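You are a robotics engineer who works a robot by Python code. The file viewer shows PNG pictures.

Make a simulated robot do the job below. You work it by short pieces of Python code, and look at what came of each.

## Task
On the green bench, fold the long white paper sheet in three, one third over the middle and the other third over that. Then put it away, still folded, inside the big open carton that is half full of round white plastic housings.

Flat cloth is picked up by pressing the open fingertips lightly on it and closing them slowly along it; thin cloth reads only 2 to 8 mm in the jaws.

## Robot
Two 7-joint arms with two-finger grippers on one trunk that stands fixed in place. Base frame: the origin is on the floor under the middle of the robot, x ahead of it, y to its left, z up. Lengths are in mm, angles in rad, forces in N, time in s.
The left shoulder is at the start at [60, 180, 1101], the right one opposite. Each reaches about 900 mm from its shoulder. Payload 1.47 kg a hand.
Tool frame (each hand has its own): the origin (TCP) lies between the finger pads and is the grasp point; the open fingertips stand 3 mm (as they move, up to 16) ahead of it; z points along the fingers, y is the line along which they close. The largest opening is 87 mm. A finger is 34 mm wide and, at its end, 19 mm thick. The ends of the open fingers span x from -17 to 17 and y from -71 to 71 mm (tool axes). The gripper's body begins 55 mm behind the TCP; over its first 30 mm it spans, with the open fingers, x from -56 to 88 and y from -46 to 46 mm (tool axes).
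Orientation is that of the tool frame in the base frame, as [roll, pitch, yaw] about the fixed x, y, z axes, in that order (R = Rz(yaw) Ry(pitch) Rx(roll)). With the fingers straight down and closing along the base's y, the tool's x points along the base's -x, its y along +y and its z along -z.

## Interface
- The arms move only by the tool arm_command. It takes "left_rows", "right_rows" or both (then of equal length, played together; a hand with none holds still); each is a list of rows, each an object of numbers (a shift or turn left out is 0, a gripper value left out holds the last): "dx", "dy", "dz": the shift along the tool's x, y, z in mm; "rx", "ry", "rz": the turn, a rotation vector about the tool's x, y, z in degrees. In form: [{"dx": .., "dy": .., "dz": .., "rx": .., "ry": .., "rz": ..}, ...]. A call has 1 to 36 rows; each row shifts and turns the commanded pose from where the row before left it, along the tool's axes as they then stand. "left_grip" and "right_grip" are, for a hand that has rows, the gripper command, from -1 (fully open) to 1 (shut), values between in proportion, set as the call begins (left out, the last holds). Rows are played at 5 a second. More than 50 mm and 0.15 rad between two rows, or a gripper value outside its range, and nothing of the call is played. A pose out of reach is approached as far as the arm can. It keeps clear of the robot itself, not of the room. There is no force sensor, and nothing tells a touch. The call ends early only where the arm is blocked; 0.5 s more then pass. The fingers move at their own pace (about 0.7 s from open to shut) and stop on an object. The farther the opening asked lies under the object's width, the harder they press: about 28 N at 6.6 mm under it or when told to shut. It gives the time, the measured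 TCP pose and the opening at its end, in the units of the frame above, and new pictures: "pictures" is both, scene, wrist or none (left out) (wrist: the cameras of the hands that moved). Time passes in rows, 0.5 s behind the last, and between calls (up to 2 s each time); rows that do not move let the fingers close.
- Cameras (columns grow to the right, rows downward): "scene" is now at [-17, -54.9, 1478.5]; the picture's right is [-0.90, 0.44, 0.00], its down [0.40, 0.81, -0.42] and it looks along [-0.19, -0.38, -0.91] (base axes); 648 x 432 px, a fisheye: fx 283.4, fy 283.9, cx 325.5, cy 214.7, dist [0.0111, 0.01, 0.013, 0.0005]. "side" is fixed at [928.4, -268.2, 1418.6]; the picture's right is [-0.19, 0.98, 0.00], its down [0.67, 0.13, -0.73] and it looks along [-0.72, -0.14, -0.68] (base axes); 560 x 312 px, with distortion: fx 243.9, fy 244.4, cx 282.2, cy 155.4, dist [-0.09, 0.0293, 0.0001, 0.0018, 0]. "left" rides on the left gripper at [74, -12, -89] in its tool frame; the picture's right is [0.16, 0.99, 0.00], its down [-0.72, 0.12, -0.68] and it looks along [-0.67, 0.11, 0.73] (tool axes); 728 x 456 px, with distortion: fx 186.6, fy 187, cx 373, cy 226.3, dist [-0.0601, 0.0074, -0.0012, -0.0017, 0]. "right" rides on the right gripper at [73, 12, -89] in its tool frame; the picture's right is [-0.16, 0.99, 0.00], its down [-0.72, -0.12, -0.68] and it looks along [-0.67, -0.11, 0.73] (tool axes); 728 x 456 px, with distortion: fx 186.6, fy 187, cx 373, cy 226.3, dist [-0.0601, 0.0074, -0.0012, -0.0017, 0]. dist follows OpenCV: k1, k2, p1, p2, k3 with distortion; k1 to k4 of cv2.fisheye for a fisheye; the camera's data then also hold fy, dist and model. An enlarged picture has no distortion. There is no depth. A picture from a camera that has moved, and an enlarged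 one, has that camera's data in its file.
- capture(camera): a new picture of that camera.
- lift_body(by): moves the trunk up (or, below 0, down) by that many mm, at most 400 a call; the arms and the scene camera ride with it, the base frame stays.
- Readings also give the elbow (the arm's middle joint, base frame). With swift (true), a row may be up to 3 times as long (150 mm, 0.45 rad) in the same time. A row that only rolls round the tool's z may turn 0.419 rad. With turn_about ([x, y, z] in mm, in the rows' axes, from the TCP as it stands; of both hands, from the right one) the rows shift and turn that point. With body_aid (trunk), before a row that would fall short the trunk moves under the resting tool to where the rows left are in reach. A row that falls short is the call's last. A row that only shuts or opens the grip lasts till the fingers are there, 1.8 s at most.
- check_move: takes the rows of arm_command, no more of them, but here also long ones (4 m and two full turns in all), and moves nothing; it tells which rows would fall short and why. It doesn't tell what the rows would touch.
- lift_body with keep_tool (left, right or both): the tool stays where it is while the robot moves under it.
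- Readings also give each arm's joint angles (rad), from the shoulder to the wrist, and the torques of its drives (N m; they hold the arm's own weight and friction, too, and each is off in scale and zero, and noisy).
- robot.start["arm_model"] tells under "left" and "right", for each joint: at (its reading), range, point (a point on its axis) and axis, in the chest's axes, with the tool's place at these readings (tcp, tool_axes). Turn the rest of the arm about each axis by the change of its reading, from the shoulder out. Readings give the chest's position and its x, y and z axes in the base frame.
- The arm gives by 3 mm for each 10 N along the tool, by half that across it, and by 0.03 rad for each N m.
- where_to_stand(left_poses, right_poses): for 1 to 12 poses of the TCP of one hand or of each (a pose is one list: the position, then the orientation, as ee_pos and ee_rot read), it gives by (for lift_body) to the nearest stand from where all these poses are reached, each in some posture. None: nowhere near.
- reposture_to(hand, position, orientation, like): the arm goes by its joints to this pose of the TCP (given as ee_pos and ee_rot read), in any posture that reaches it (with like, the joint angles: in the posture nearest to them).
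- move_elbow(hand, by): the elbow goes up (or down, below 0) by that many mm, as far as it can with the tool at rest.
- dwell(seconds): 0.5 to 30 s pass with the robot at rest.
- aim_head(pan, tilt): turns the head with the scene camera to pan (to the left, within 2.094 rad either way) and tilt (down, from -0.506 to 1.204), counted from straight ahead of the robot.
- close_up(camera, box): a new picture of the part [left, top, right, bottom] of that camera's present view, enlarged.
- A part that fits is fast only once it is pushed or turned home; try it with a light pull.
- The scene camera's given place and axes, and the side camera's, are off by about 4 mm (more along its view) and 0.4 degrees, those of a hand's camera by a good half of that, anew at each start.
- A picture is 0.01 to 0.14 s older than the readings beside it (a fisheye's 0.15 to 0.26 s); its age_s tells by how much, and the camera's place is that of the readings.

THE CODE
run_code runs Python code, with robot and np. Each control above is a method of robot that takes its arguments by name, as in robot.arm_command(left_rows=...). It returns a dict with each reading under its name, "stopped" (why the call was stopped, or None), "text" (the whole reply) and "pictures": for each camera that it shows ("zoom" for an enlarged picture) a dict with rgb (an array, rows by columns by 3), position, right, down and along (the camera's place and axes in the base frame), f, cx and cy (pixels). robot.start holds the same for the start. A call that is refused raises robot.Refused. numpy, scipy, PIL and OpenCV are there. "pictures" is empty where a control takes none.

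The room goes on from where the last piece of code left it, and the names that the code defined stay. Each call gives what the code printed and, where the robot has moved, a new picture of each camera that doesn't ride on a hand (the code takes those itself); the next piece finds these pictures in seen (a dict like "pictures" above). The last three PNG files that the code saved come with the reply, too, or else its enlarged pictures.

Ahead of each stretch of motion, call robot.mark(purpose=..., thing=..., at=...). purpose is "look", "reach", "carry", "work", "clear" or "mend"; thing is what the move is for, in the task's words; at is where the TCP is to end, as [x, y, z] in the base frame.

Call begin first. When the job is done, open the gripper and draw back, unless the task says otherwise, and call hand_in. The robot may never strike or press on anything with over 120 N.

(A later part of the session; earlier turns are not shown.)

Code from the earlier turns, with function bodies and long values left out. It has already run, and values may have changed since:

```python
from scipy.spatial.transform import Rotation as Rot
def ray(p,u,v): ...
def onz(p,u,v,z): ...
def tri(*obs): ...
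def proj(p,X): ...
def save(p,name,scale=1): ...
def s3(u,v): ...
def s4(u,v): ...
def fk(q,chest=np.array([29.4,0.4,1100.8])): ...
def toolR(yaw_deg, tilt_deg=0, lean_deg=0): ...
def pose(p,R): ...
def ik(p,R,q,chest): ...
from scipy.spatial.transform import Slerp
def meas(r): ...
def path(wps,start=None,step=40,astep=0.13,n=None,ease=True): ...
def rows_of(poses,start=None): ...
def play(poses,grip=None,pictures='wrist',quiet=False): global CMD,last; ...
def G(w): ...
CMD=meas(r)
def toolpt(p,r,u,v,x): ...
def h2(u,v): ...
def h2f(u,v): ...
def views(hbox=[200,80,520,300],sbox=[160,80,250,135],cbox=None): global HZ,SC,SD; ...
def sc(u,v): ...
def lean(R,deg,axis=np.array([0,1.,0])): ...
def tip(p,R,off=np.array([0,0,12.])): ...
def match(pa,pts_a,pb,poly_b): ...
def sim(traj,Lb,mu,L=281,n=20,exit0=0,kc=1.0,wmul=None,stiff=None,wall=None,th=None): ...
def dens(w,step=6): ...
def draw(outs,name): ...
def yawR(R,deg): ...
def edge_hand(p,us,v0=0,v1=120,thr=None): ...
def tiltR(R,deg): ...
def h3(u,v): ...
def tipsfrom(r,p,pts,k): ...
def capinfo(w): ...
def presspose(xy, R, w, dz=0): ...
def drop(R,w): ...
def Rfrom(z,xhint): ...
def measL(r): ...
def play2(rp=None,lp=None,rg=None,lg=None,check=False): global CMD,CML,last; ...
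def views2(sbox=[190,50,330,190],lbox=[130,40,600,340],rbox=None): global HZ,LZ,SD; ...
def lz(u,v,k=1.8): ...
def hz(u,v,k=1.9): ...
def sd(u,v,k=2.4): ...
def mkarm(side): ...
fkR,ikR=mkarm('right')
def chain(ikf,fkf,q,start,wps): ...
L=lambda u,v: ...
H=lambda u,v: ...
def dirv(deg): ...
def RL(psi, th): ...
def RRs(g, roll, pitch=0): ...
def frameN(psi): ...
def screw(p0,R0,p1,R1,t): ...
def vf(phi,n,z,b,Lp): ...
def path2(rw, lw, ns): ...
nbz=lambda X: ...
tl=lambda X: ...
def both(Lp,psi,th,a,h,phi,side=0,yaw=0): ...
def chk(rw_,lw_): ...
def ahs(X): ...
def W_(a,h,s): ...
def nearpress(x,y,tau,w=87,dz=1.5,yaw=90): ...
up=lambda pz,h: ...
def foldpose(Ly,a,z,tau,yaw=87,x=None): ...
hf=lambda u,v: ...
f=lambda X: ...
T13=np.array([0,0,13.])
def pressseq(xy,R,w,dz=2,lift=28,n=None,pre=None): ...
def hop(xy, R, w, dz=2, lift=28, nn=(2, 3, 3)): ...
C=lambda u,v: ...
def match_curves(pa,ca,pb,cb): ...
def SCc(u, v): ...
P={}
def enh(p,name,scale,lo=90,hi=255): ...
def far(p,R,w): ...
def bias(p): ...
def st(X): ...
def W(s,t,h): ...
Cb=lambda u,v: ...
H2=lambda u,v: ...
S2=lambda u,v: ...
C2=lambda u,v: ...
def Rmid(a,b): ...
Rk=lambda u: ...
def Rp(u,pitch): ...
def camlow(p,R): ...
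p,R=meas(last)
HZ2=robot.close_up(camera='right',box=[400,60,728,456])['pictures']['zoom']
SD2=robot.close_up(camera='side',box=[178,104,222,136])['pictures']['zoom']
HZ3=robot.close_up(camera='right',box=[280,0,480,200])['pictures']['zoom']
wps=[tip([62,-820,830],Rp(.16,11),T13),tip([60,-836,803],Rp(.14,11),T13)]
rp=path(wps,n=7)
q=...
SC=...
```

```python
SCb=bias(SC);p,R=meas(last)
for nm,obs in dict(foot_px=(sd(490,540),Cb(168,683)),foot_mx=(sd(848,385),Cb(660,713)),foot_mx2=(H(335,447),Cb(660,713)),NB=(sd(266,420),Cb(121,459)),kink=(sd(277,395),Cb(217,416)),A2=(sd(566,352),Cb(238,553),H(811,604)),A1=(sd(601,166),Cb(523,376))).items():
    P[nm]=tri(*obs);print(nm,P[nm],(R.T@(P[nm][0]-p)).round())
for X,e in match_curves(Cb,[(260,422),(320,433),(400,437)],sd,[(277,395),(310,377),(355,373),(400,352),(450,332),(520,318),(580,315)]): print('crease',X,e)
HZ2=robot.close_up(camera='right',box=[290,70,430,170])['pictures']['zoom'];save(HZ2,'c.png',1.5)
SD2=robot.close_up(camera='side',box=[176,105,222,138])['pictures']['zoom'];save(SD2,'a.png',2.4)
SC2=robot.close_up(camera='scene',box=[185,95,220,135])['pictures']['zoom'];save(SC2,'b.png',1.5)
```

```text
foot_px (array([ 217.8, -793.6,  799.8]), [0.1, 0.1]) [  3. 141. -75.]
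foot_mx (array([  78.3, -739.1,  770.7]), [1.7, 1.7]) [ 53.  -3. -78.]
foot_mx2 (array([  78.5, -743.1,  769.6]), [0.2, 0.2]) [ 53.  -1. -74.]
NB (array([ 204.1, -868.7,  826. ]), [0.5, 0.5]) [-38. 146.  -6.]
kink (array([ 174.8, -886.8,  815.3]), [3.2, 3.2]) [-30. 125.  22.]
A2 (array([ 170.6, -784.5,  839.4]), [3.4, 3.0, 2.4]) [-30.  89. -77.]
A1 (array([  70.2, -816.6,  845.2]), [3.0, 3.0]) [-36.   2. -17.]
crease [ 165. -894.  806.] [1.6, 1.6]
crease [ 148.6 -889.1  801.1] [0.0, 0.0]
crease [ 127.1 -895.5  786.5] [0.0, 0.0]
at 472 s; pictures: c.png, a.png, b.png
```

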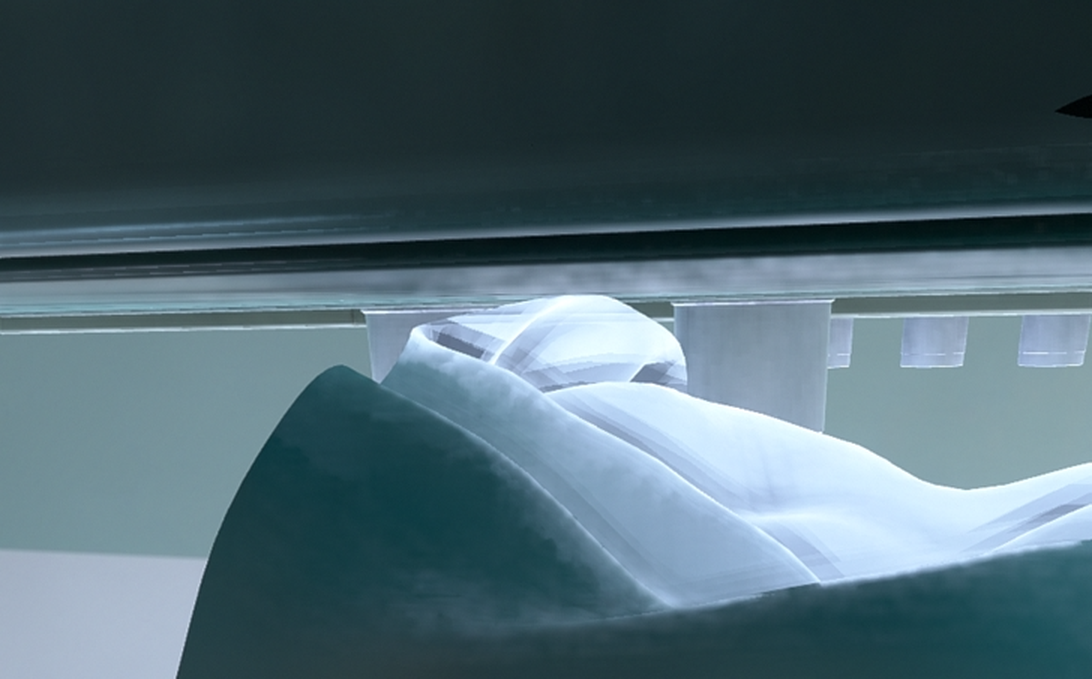

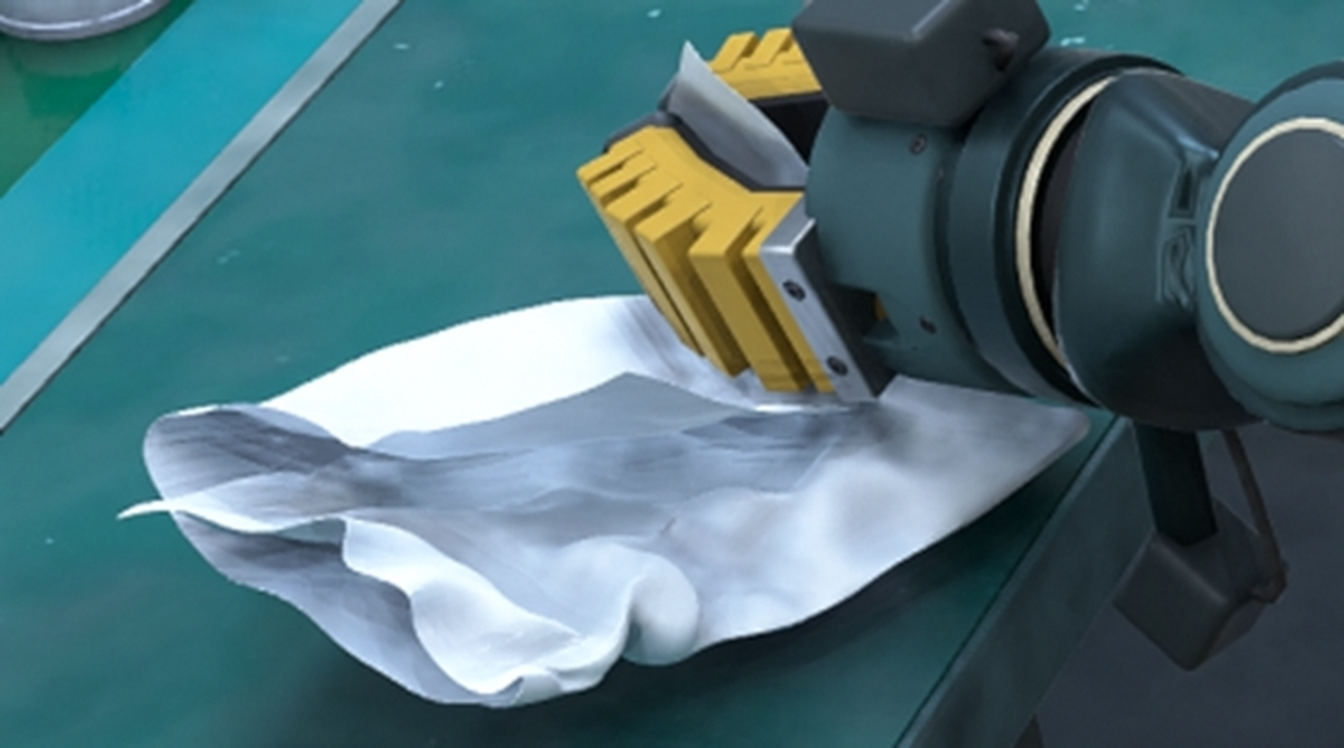

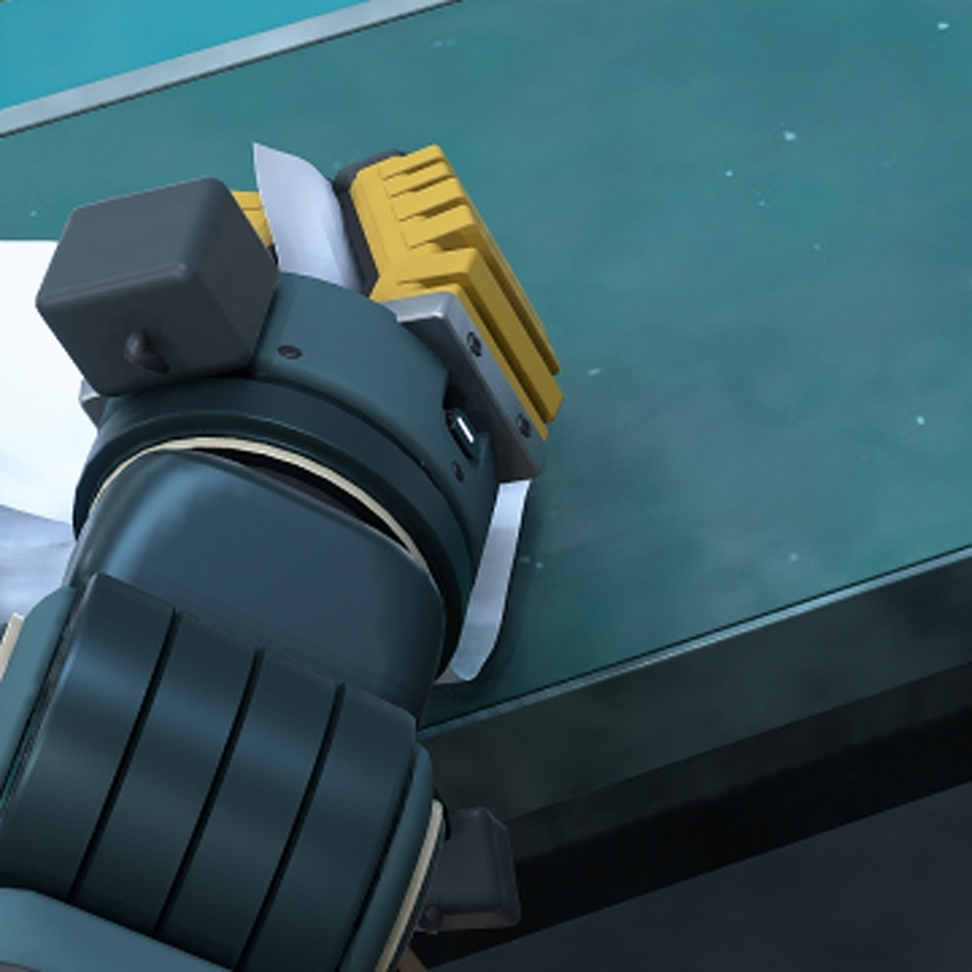

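```python
print('sidek',tri(sd(395,400),Cb(225,495)))
e_s=np.array([.36,.93,0]);e_t=np.array([.93,-.36,0])
t0=np.array([60,-836,803.])
wps=[tip(t0+[0,0,-12]+e_s*4,Rp(.09,16),T13),tip(t0+[0,0,-16]+e_s*26,Rp(.07,17),T13)]
rp=path(wps[:1],n=3,ease=False)+path(wps[1:],start=wps[0],n=5,ease=False)
for p_,R_ in rp: c=camlow(p_,R_);print(c[:,1].min().round(),'body',(p_+R_@[42,0,-55]).round(),'fing',(p_+R_@[17,0,13]).round(),(p_+R_@[17,45,-45]).round())
robot.mark(purpose='work',thing='paper sheet, second fold',at=[float(v) for v in wps[-1][0]])
if play2(rp,check=True):
    r=play2(rp)
    views2([170,95,240,150],[200,0,480,200],[200,0,728,400])
    SC=robot.close_up(camera='scene',box=[150,70,230,150])['pictures']['zoom'];save(SC,'b.png',1.5)
```

```text
sidek (array([ 177.6, -841.9,  820.1]), [2.0, 2.0])
-735.0 body [  78. -761.  773.] fing [  59. -830.  783.] [ 119. -789.  788.]
-732.0 body [  77. -759.  772.] fing [  59. -829.  779.] [ 119. -787.  785.]
-729.0 body [  76. -757.  770.] fing [  59. -827.  775.] [ 119. -785.  781.]
-724.0 body [  78. -752.  770.] fing [  61. -823.  774.] [ 121. -781.  780.]
-720.0 body [  79. -748.  770.] fing [  62. -818.  774.] [ 122. -776.  780.]
-715.0 body [  80. -744.  769.] fing [  64. -814.  773.] [ 123. -772.  779.]
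-711.0 body [  82. -740.  769.] fing [  65. -810.  772.] [ 125. -768.  778.]
-707.0 body [  83. -735.  768.] fing [  67. -806.  771.] [ 126. -764.  777.]
every row is in reach
right t 474.2 [  70.3 -800.   790.2] err [-3.   0.  -0.6] [0.1 0.4 0.2] w 0.0 q [0.623, 1.972, -1.951, 1.869, 2.772, 0.613, -0.941] elbow [315.6, -348.9, 800.4]
left t 474.2 [500.9 -83.2 864.8] err [ 0.9 -3.2 -5.2] [-0.3 -0.2  0.2] w 86.7 q [0.386, 0.932, 0.668, 2.114, -1.281, -0.244, 1.492] elbow [353.8, 335.1, 1152.2]
at 477 s; pictures: scene, side, a.png, c.png, b.png
```

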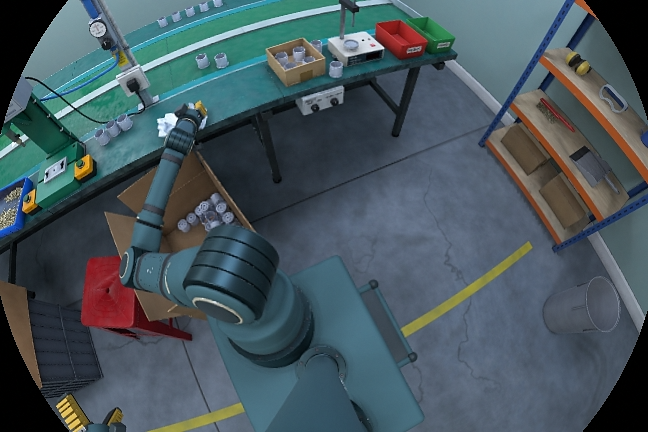

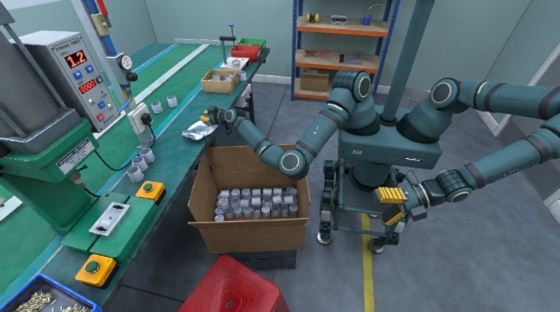

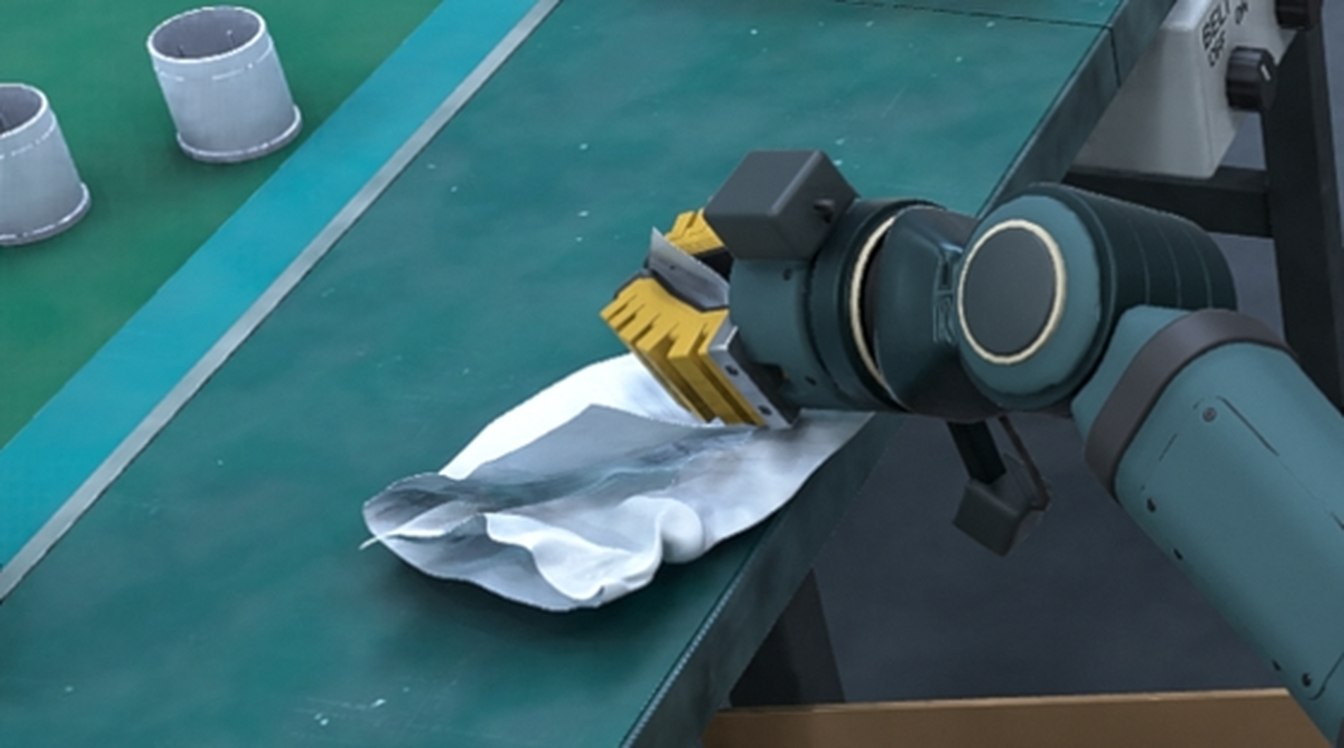

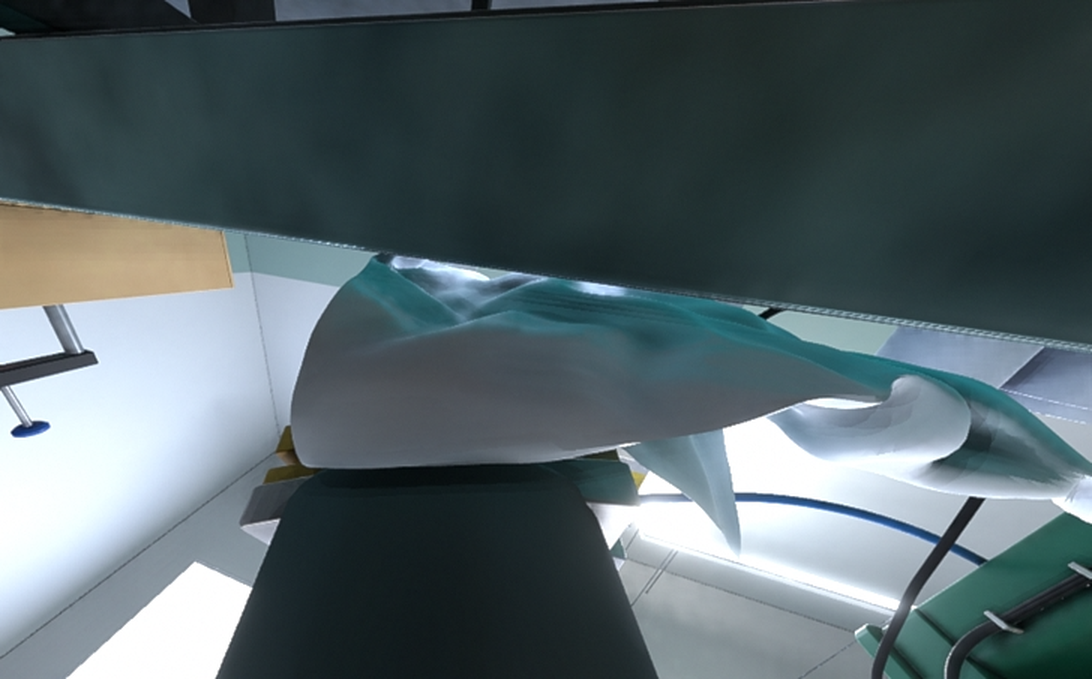

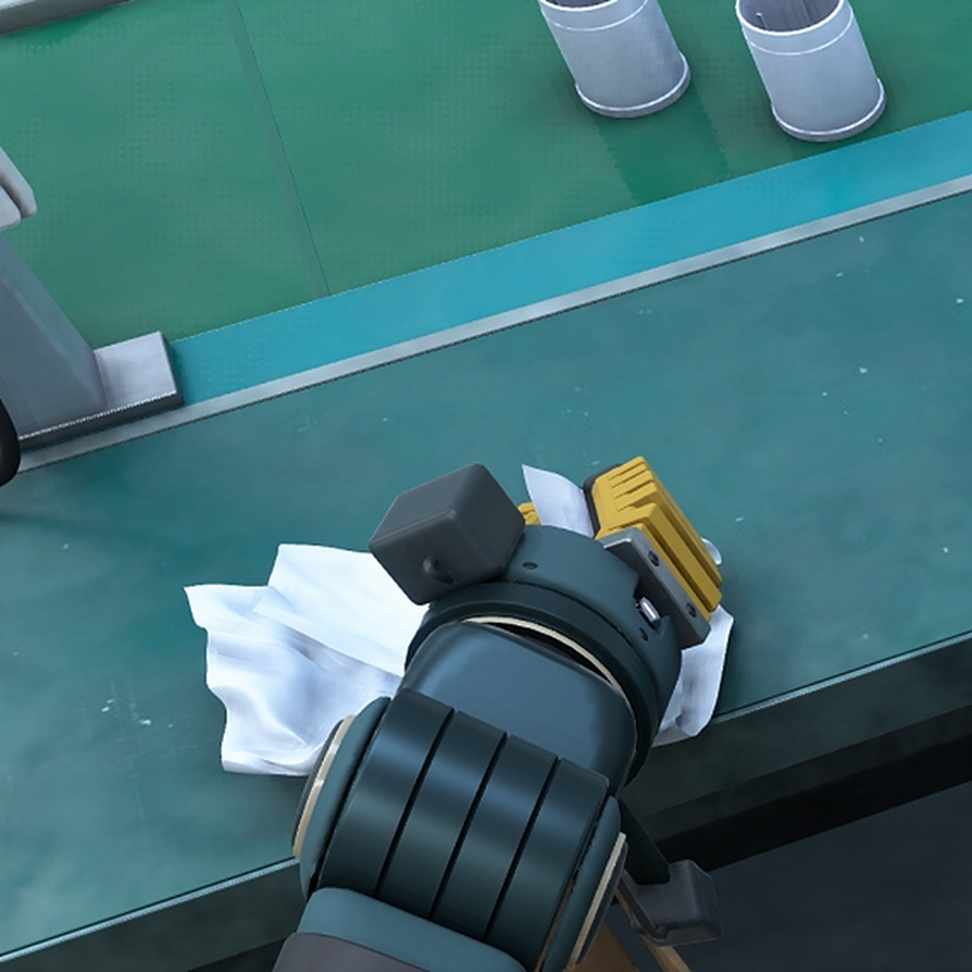

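```python
SCb=bias(SC);p,R=meas(last)
for nm,obs in dict(foot_px=(sd(590,607),Cb(222,767)),foot_mx=(H(303,466),Cb(698,735)),NB=(sd(360,547),Cb(184,588)),kink=(sd(363,512),Cb(280,545)),A2=(sd(592,403),Cb(252,612),H(740,553)),A1=(sd(654,228),Cb(523,465))).items():
    P[nm]=tri(*obs);print(nm,P[nm],(R.T@(P[nm][0]-p)).round())
O=P['foot_mx'][0];e_t=P['foot_px'][0]-O;e_t[2]=0;e_t/=np.linalg.norm(e_t);e_s=np.array([-e_t[1],e_t[0],0]);print(e_s,e_t)
def pk(X): d=np.array(X)-O;return (round(float(d@e_s)),round(float(d@e_t)),round(float(X[2]-750.5)))
for nm in('foot_px','NB','kink','A2','A1'):print(nm,pk(P[nm][0]))
print('pin',pk(p+R@T13),'corner',pk(p+R@[17,0,13]))
for uv in[(720,555),(733,618),(718,690)]:print(pk(onz(*Cb(*uv),756)))
for X,e in match_curves(Cb,[(300,546),(335,549),(368,553)],sd,[(363,512),(390,480),(440,472),(480,430),(540,390),(600,360),(630,353)]): print('crease',pk(X),e)
```

```text
foot_px (array([ 216.2, -768.8,  778.6]), [3.2, 3.2]) [ -3. 133. -69.]
foot_mx (array([  69.9, -721.2,  775.9]), [1.9, 1.9]) [ 41. -15. -67.]
NB (array([ 210.3, -848. ,  786.4]), [3.2, 3.2]) [-37. 143.   3.]
kink (array([ 179.8, -867.2,  775.7]), [4.2, 4.2]) [-29. 122.  32.]
A2 (array([ 176.1, -777.2,  823.7]), [3.6, 3.1, 2.9]) [-41.  85. -62.]
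A1 (array([  82.3, -795.3,  830.8]), [2.7, 2.7]) [-38.  -0. -20.]
[0.3093947  0.95093371 0.        ] [ 0.95093371 -0.3093947   0.        ]
foot_px (0, 154, 28)
NB (-77, 173, 36)
kink (-105, 150, 25)
A2 (-20, 118, 73)
A1 (-67, 35, 80)
pin (-87, 25, 36) corner (-82, 20, 20)
(-107, 4, 6)
(-74, -2, 6)
(-40, 2, 6)
crease (-100, 140, 31) [2.2, 2.2]
crease (-108, 133, 23) [1.0, 1.0]
crease (-117, 129, 13) [0.0, 0.0]
at 477 s; pictures: none, as the robot has not moved
```

```python
def Wp(s,t,h): return np.r_[(O+s*e_s+t*e_t)[:2],750.5+h]
yw=np.degrees(np.arctan2(e_t[1],e_t[0]));Rv=toolR(yw,0,0);R0=CMD[1];SL2=Slerp([0,1],Rot.from_matrix([R0,Rv]))
off=np.array([17,0,13.5]);c0=CMD[0]+R0@off;print(pk(c0))
wps=[tip(Wp(-81,22,h),SL2(u).as_matrix(),off) for u,h in((.3,12),(.6,8),(1,6))]
pp=presspose(Wp(-98,22,0)[:2],Rv,14,2.5);print(pp[0],wps[-1][0])
rp=path(wps,n=12)+path([pp],start=wps[-1],n=2,ease=False)
print(max(np.linalg.norm([r_['rx'],r_['ry'],r_['rz']]) for r_ in rows_of(rp)))
print([round(p_[2]-drop(R_,14)-750.5,1) for p_,R_ in rp])
robot.mark(purpose='work',thing='paper sheet, crease the second fold',at=[float(v) for v in pp[0]])
if play2(rp,check=True):
    t0=np.array(last['right_joint torques'])
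    r=play2(rp,rg=G(14))
    views2([170,95,240,150],[200,0,480,200],[200,0,728,400])
    SC=robot.close_up(camera='scene',box=[150,70,230,150])['pictures']['zoom'];save(SC,'b.png',1.5)
```

```text
(-82, 23, 21)
[  60.49986103 -821.19818692  765.3       ] [  60.49986103 -821.19818692  770.        ]
6.756633591816504
[np.float64(13.4), np.float64(11.4), np.float64(9.8), np.float64(8.7), np.float64(8.1), np.float64(7.6), np.float64(6.8), np.float64(6.2), np.float64(5.7), np.float64(5.4), np.float64(5.3), np.float64(5.2), np.float64(2.9), np.float64(0.5)]
every row is in reach
right t 480.3 [  58.6 -822.8  768.1] err [-1.9 -1.6  2.8] [0.2 0.  0.2] w 15.0 q [1.054, 1.295, -1.665, 1.037, 1.555, 1.494, -0.229] elbow [200.1, -517.4, 985.8]
left t 480.3 [500.9 -82.7 864.8] err [ 0.9 -2.7 -5.2] [-0.3 -0.2  0.2] w 86.7 q [0.386, 0.934, 0.667, 2.112, -1.279, -0.246, 1.491] elbow [353.8, 335.1, 1152.2]
at 480 s; pictures: scene, side, a.png, c.png, b.png
```

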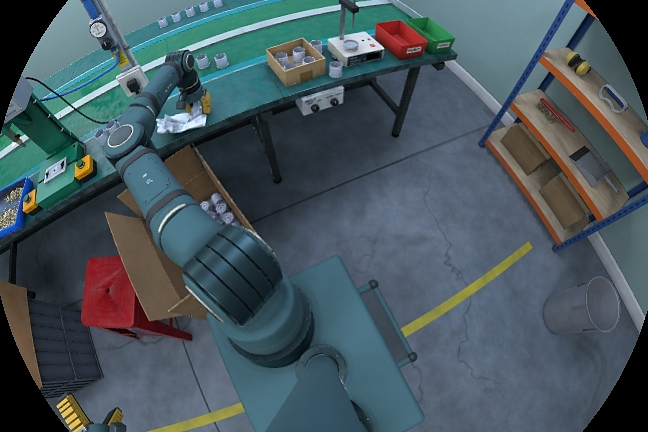

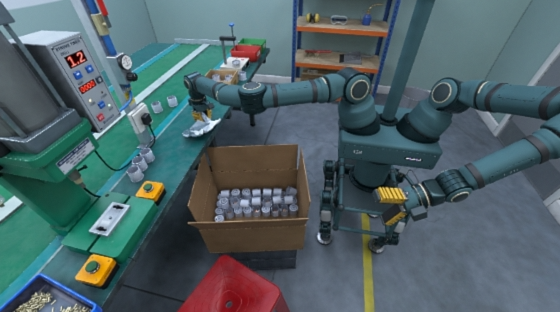

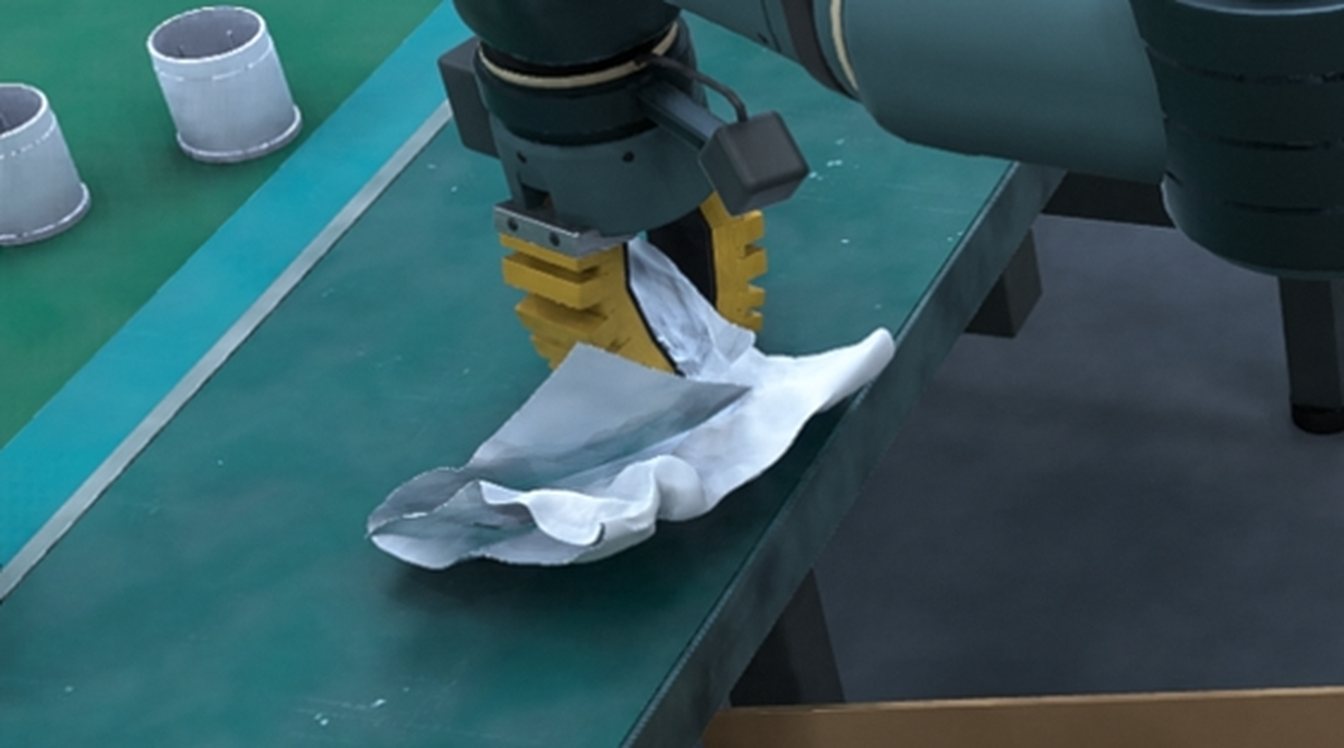

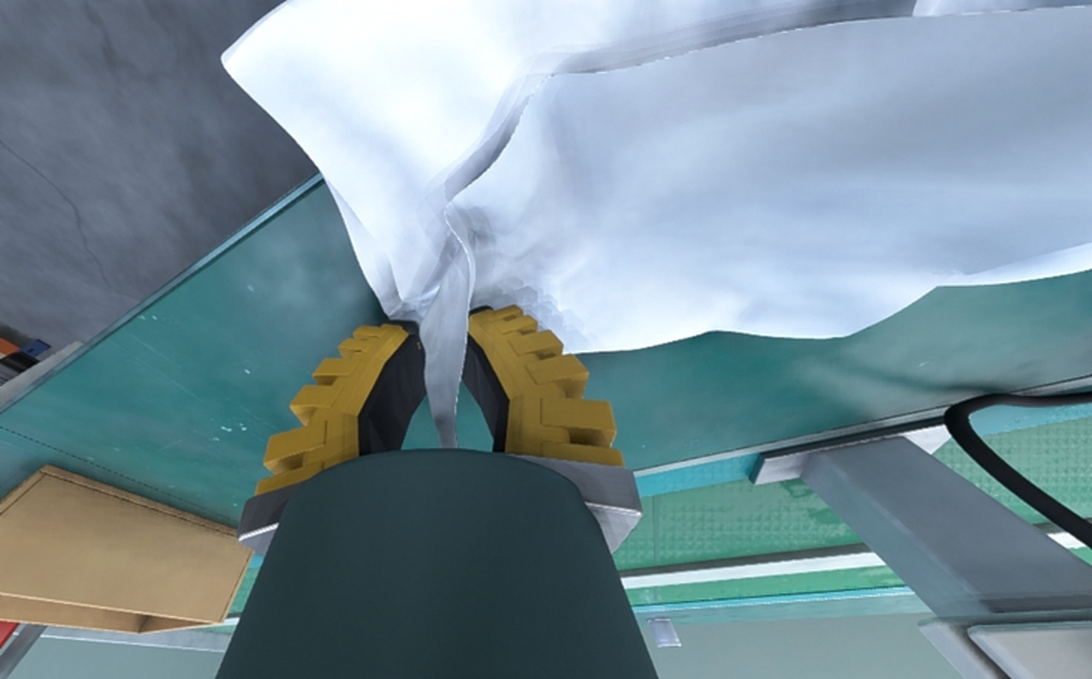

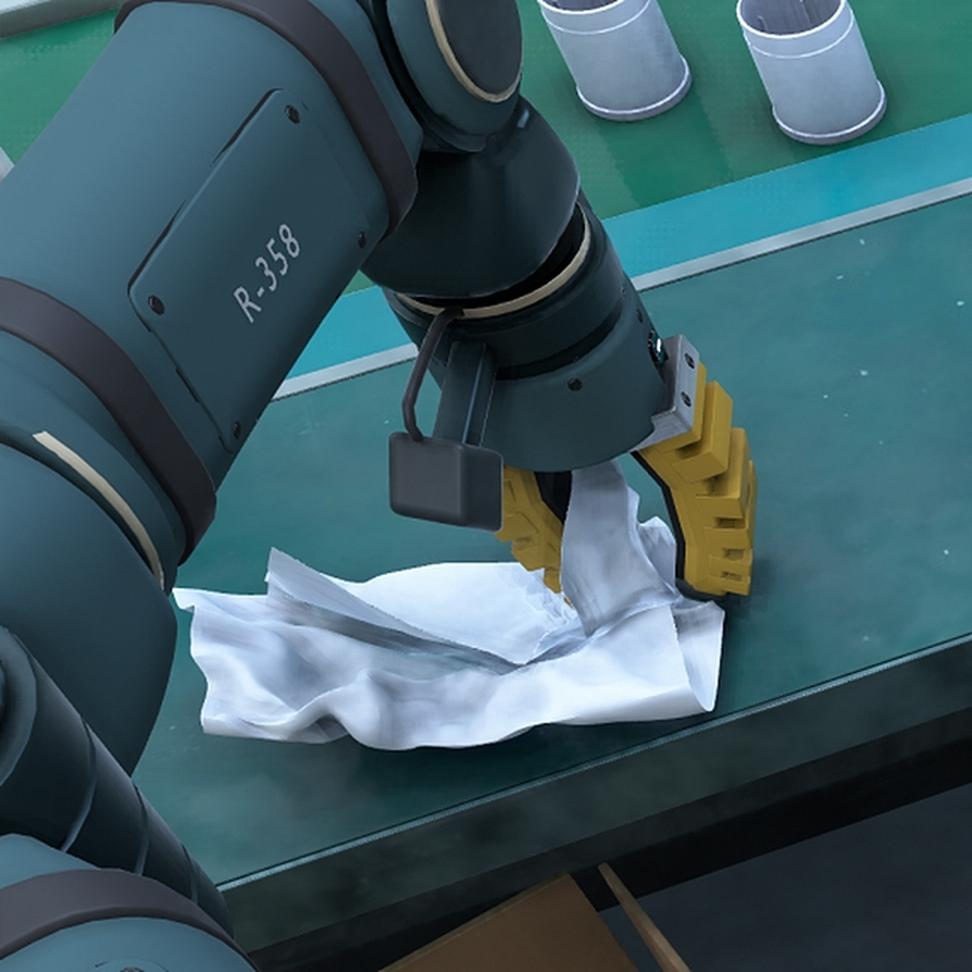

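```python
a=(CMD[0]+[0,0,12],CMD[1]);b=(CMD[0]+[0,0,40]+e_t*6,CMD[1])
robot.mark(purpose='work',thing='paper sheet, crease the second fold',at=[float(v) for v in b[0]])
r=play2(path([a],n=2,ease=False)+path([b],start=a,n=3,ease=False),rg=G(32))
views2([170,95,240,150],[200,0,480,200],[200,0,728,400])
SC=robot.close_up(camera='scene',box=[150,70,230,150])['pictures']['zoom'];save(SC,'b.png',1.5)
```

```text
right t 481.8 [  64.3 -823.7  804.1] err [-1.9 -0.6 -1.2] [0.2 0.  0.2] w 34.0 q [1.035, 1.241, -1.695, 1.04, 1.52, 1.543, -0.222] elbow [203.6, -513.4, 1004.3]
left t 481.8 [501.  -83.2 864.7] err [ 1.  -3.2 -5.3] [-0.3 -0.2  0.2] w 86.7 q [0.389, 0.929, 0.675, 2.114, -1.285, -0.241, 1.501] elbow [355.4, 338.6, 1147.2]
at 482 s; pictures: scene, side, a.png, c.png, b.png
```

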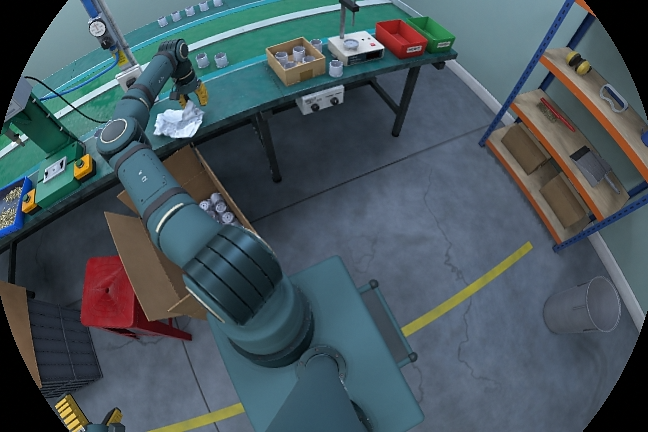

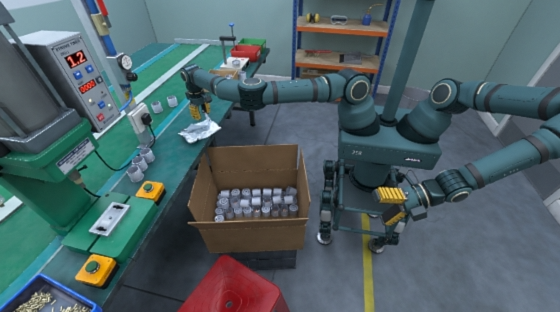

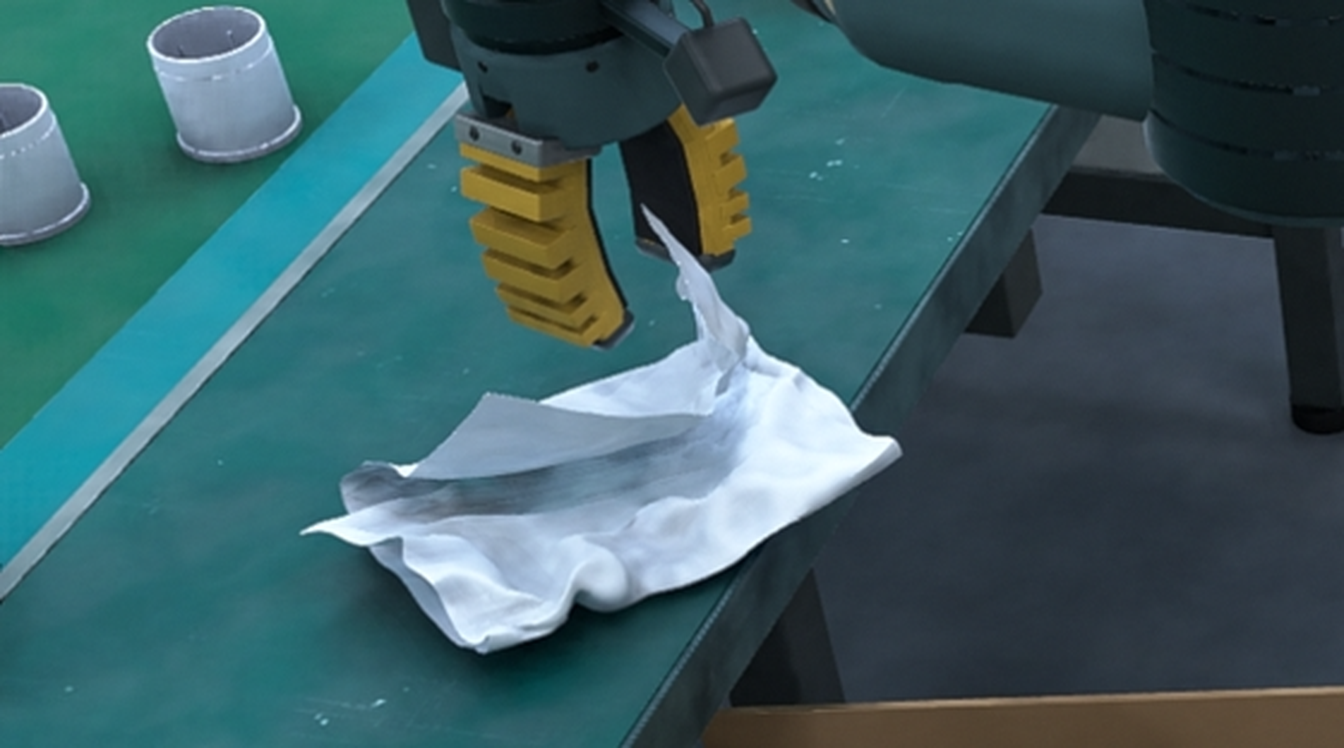

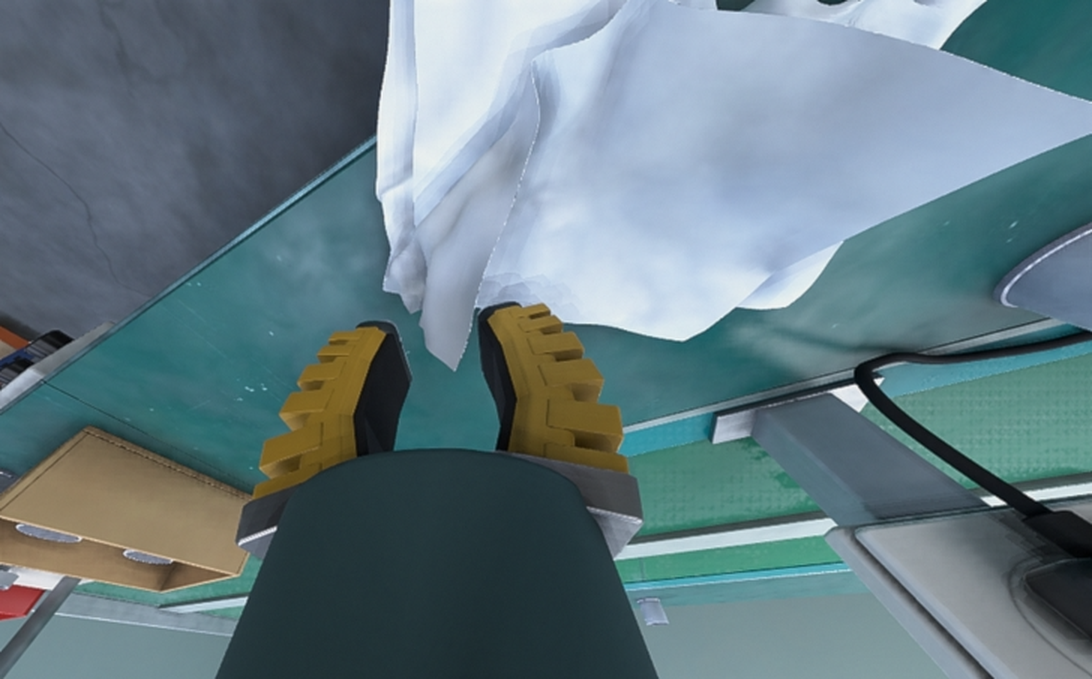

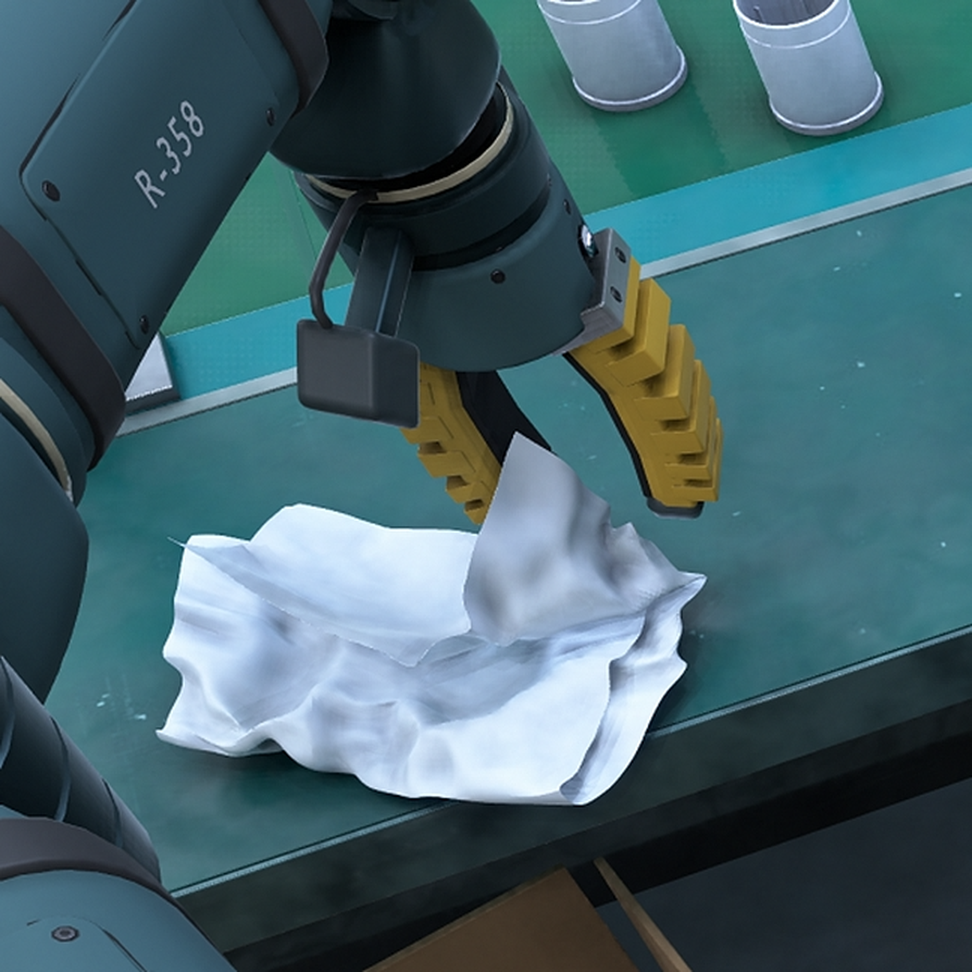

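```python
SCb=bias(SC);p,R=meas(last)
for nm,obs in dict(foot_px=(sd(483,651),Cb(157,733)),foot_mx=(sd(900,450),Cb(585,803)),NB=(sd(301,532),Cb(190,536)),kink=(sd(341,488),Cb(298,505)),A2=(sd(487,393),Cb(168,539)),A1=(sd(642,204),Cb(516,432),H(456,371)),K1=(sd(712,414),Cb(415,665),H(638,0)),K2=(Cb(470,628),H(532,62)),hm=(Cb(705,577),H(385,290))).items():
    P[nm]=tri(*obs);print(nm,P[nm])
O=P['foot_mx'][0];e_t=P['foot_px'][0]-O;e_t[2]=0;e_t/=np.linalg.norm(e_t);e_s=np.array([-e_t[1],e_t[0],0]);print(e_s,e_t)
for nm in('foot_px','NB','kink','A2','A1','K1','K2','hm'):print(nm,pk(P[nm][0]))
print('tips',pk(p+R@T13))
for X,e in match_curves(H,[(570,323),(610,327),(683,340),(735,310),(780,308),(843,242)],Cb,[(250,541),(298,505),(340,513),(385,528),(430,529),(478,533)]): print('crease',pk(X),e)
for uv in[(298,505),(340,513),(385,528),(430,529),(478,533)]:print([pk(onz(*Cb(*uv),z)) for z in(760,770,780)])
for uv in[(545,398),(600,378),(650,365),(695,342)]:print('sd',[pk(onz(*sd(*uv),z)) for z in(760,770,780)])
HZ2=robot.close_up(camera='right',box=[330,0,728,260])['pictures']['zoom'];save(HZ2,'c.png',1.5)
SD2=robot.close_up(camera='side',box=[176,108,224,146])['pictures']['zoom'];save(SD2,'a.png',2.4)
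SC2=robot.close_up(camera='scene',box=[160,95,212,142])['pictures']['zoom'];save(SC2,'b.png',1.5)
```

```text
foot_px (array([ 234.9, -798.1,  772.1]), [3.9, 3.9])
foot_mx (array([ 110.9, -707.3,  770.8]), [1.7, 1.7])
NB (array([ 204. , -872.5,  784. ]), [3.2, 3.2])
kink (array([ 169.3, -880.6,  776. ]), [4.3, 4.3])
A2 (array([ 190.5, -799.5,  837.9]), [2.5, 2.5])
A1 (array([  79.1, -800.5,  837.7]), [3.4, 1.6, 1.9])
K1 (array([ 140.5, -758.1,  799.9]), [3.9, 2.3, 2.0])
K2 (array([ 118.2, -758.6,  809. ]), [0.8, 0.8])
hm (array([  47.2, -797.5,  768.4]), [0.1, 0.1])
[0.59079936 0.80681851 0.        ] [ 0.80681851 -0.59079936  0.        ]
foot_px (0, 154, 22)
NB (-78, 173, 34)
kink (-105, 150, 26)
A2 (-27, 119, 87)
A1 (-94, 29, 87)
K1 (-23, 54, 49)
K2 (-37, 36, 58)
hm (-110, 2, 18)
tips (-121, 31, 41)
crease (-110, 91, 25) [0.0, 0.0]
crease (-109, 112, 23) [0.0, 0.0]
crease (-107, 146, 29) [0.0, 0.0]
crease (-87, 151, 35) [0.0, 0.0]
crease (-78, 149, 44) [4.3, 4.3]
crease (-55, 120, 67) [1.7, 1.7]
[(-126, 171, 10), (-117, 160, 20), (-107, 150, 30)]
[(-125, 154, 10), (-116, 144, 20), (-106, 133, 30)]
[(-121, 134, 10), (-111, 124, 20), (-102, 114, 30)]
[(-123, 118, 10), (-114, 108, 20), (-104, 98, 30)]
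[(-124, 99, 10), (-115, 90, 20), (-105, 80, 30)]
sd [(-122, 68, 10), (-107, 73, 20), (-93, 78, 30)]
sd [(-120, 48, 10), (-105, 53, 20), (-91, 59, 30)]
sd [(-115, 31, 10), (-100, 37, 20), (-86, 42, 30)]
sd [(-117, 12, 10), (-102, 18, 20), (-88, 24, 30)]
at 482 s; pictures: c.png, a.png, b.png
```

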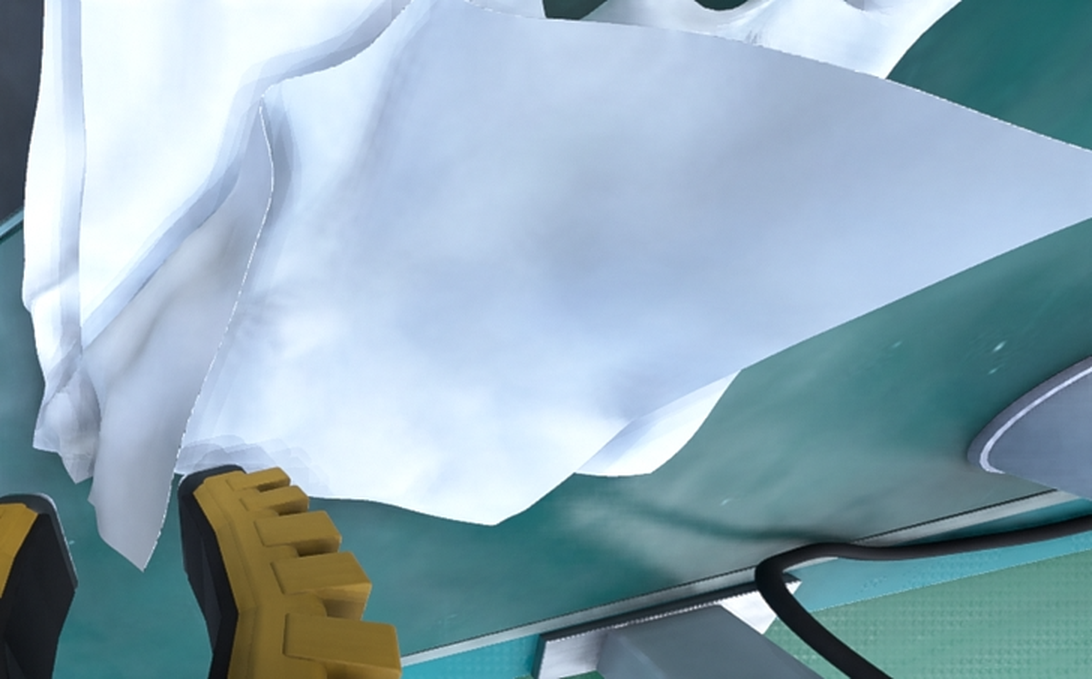

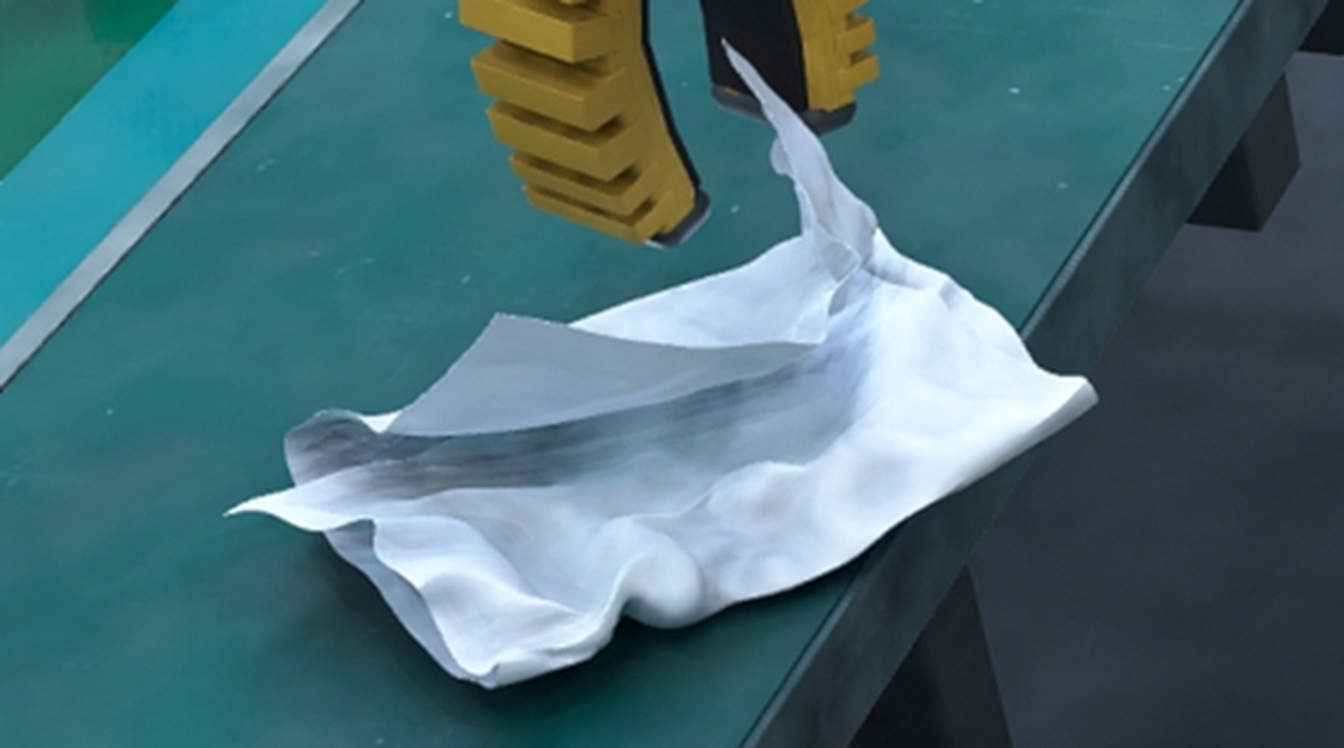

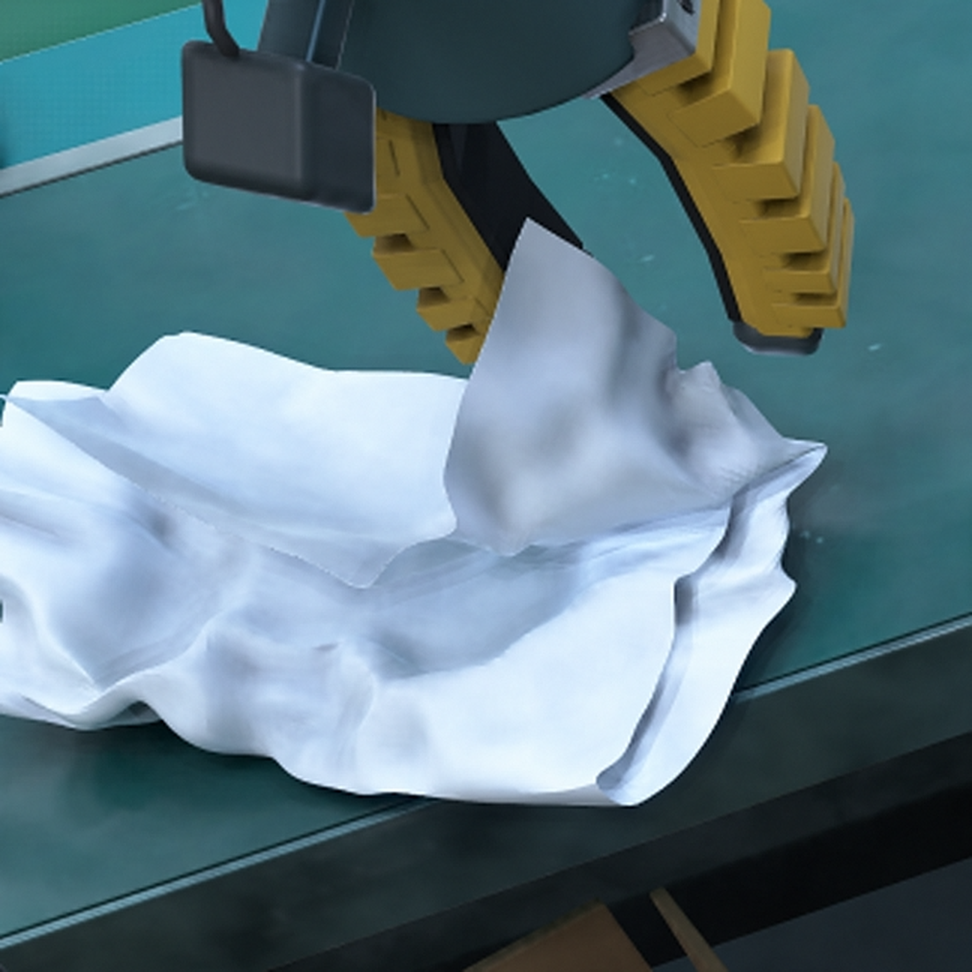

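```python
yw=np.degrees(np.arctan2(e_t[1],e_t[0]));Rv=toolR(yw,0,0);print(yw)
pp=presspose(Wp(-100,98,0)[:2],Rv,45,3)
wps=[tip(Wp(-136,45,44),toolR(yw+12,0,0),T13),tip(Wp(-130,85,46),toolR(yw+3,0,0),T13),tip(Wp(-105,98,42),Rv,T13)]
rp=path(wps,n=7)+path([pp],start=wps[-1],n=5)
robot.mark(purpose='work',thing='paper sheet, crease the second fold',at=[float(v) for v in pp[0]])
if play2(rp,check=True):
    r=play2(rp,rg=G(44))
    views2([170,95,240,150],[200,0,480,200],[150,0,650,330])
    SC=robot.close_up(camera='scene',box=[150,70,230,150])['pictures']['zoom'];save(SC,'b.png',1.5)
```

```text
-36.213753946927376
every row is in reach
right t 484.9 [ 128.4 -846.6  767.4] err [-2.5 -0.7  1.3] [ 0.2  0.2 -0. ] w 45.3 q [1.058, 1.302, -1.67, 0.812, 1.546, 1.497, 0.312] elbow [198.8, -522.1, 984.9]
left t 484.9 [501.1 -82.8 864.7] err [ 1.1 -2.8 -5.3] [-0.3 -0.2  0.2] w 86.7 q [0.386, 0.934, 0.667, 2.112, -1.281, -0.246, 1.491] elbow [355.4, 334.6, 1150.1]
at 485 s; pictures: scene, side, a.png, c.png, b.png
```

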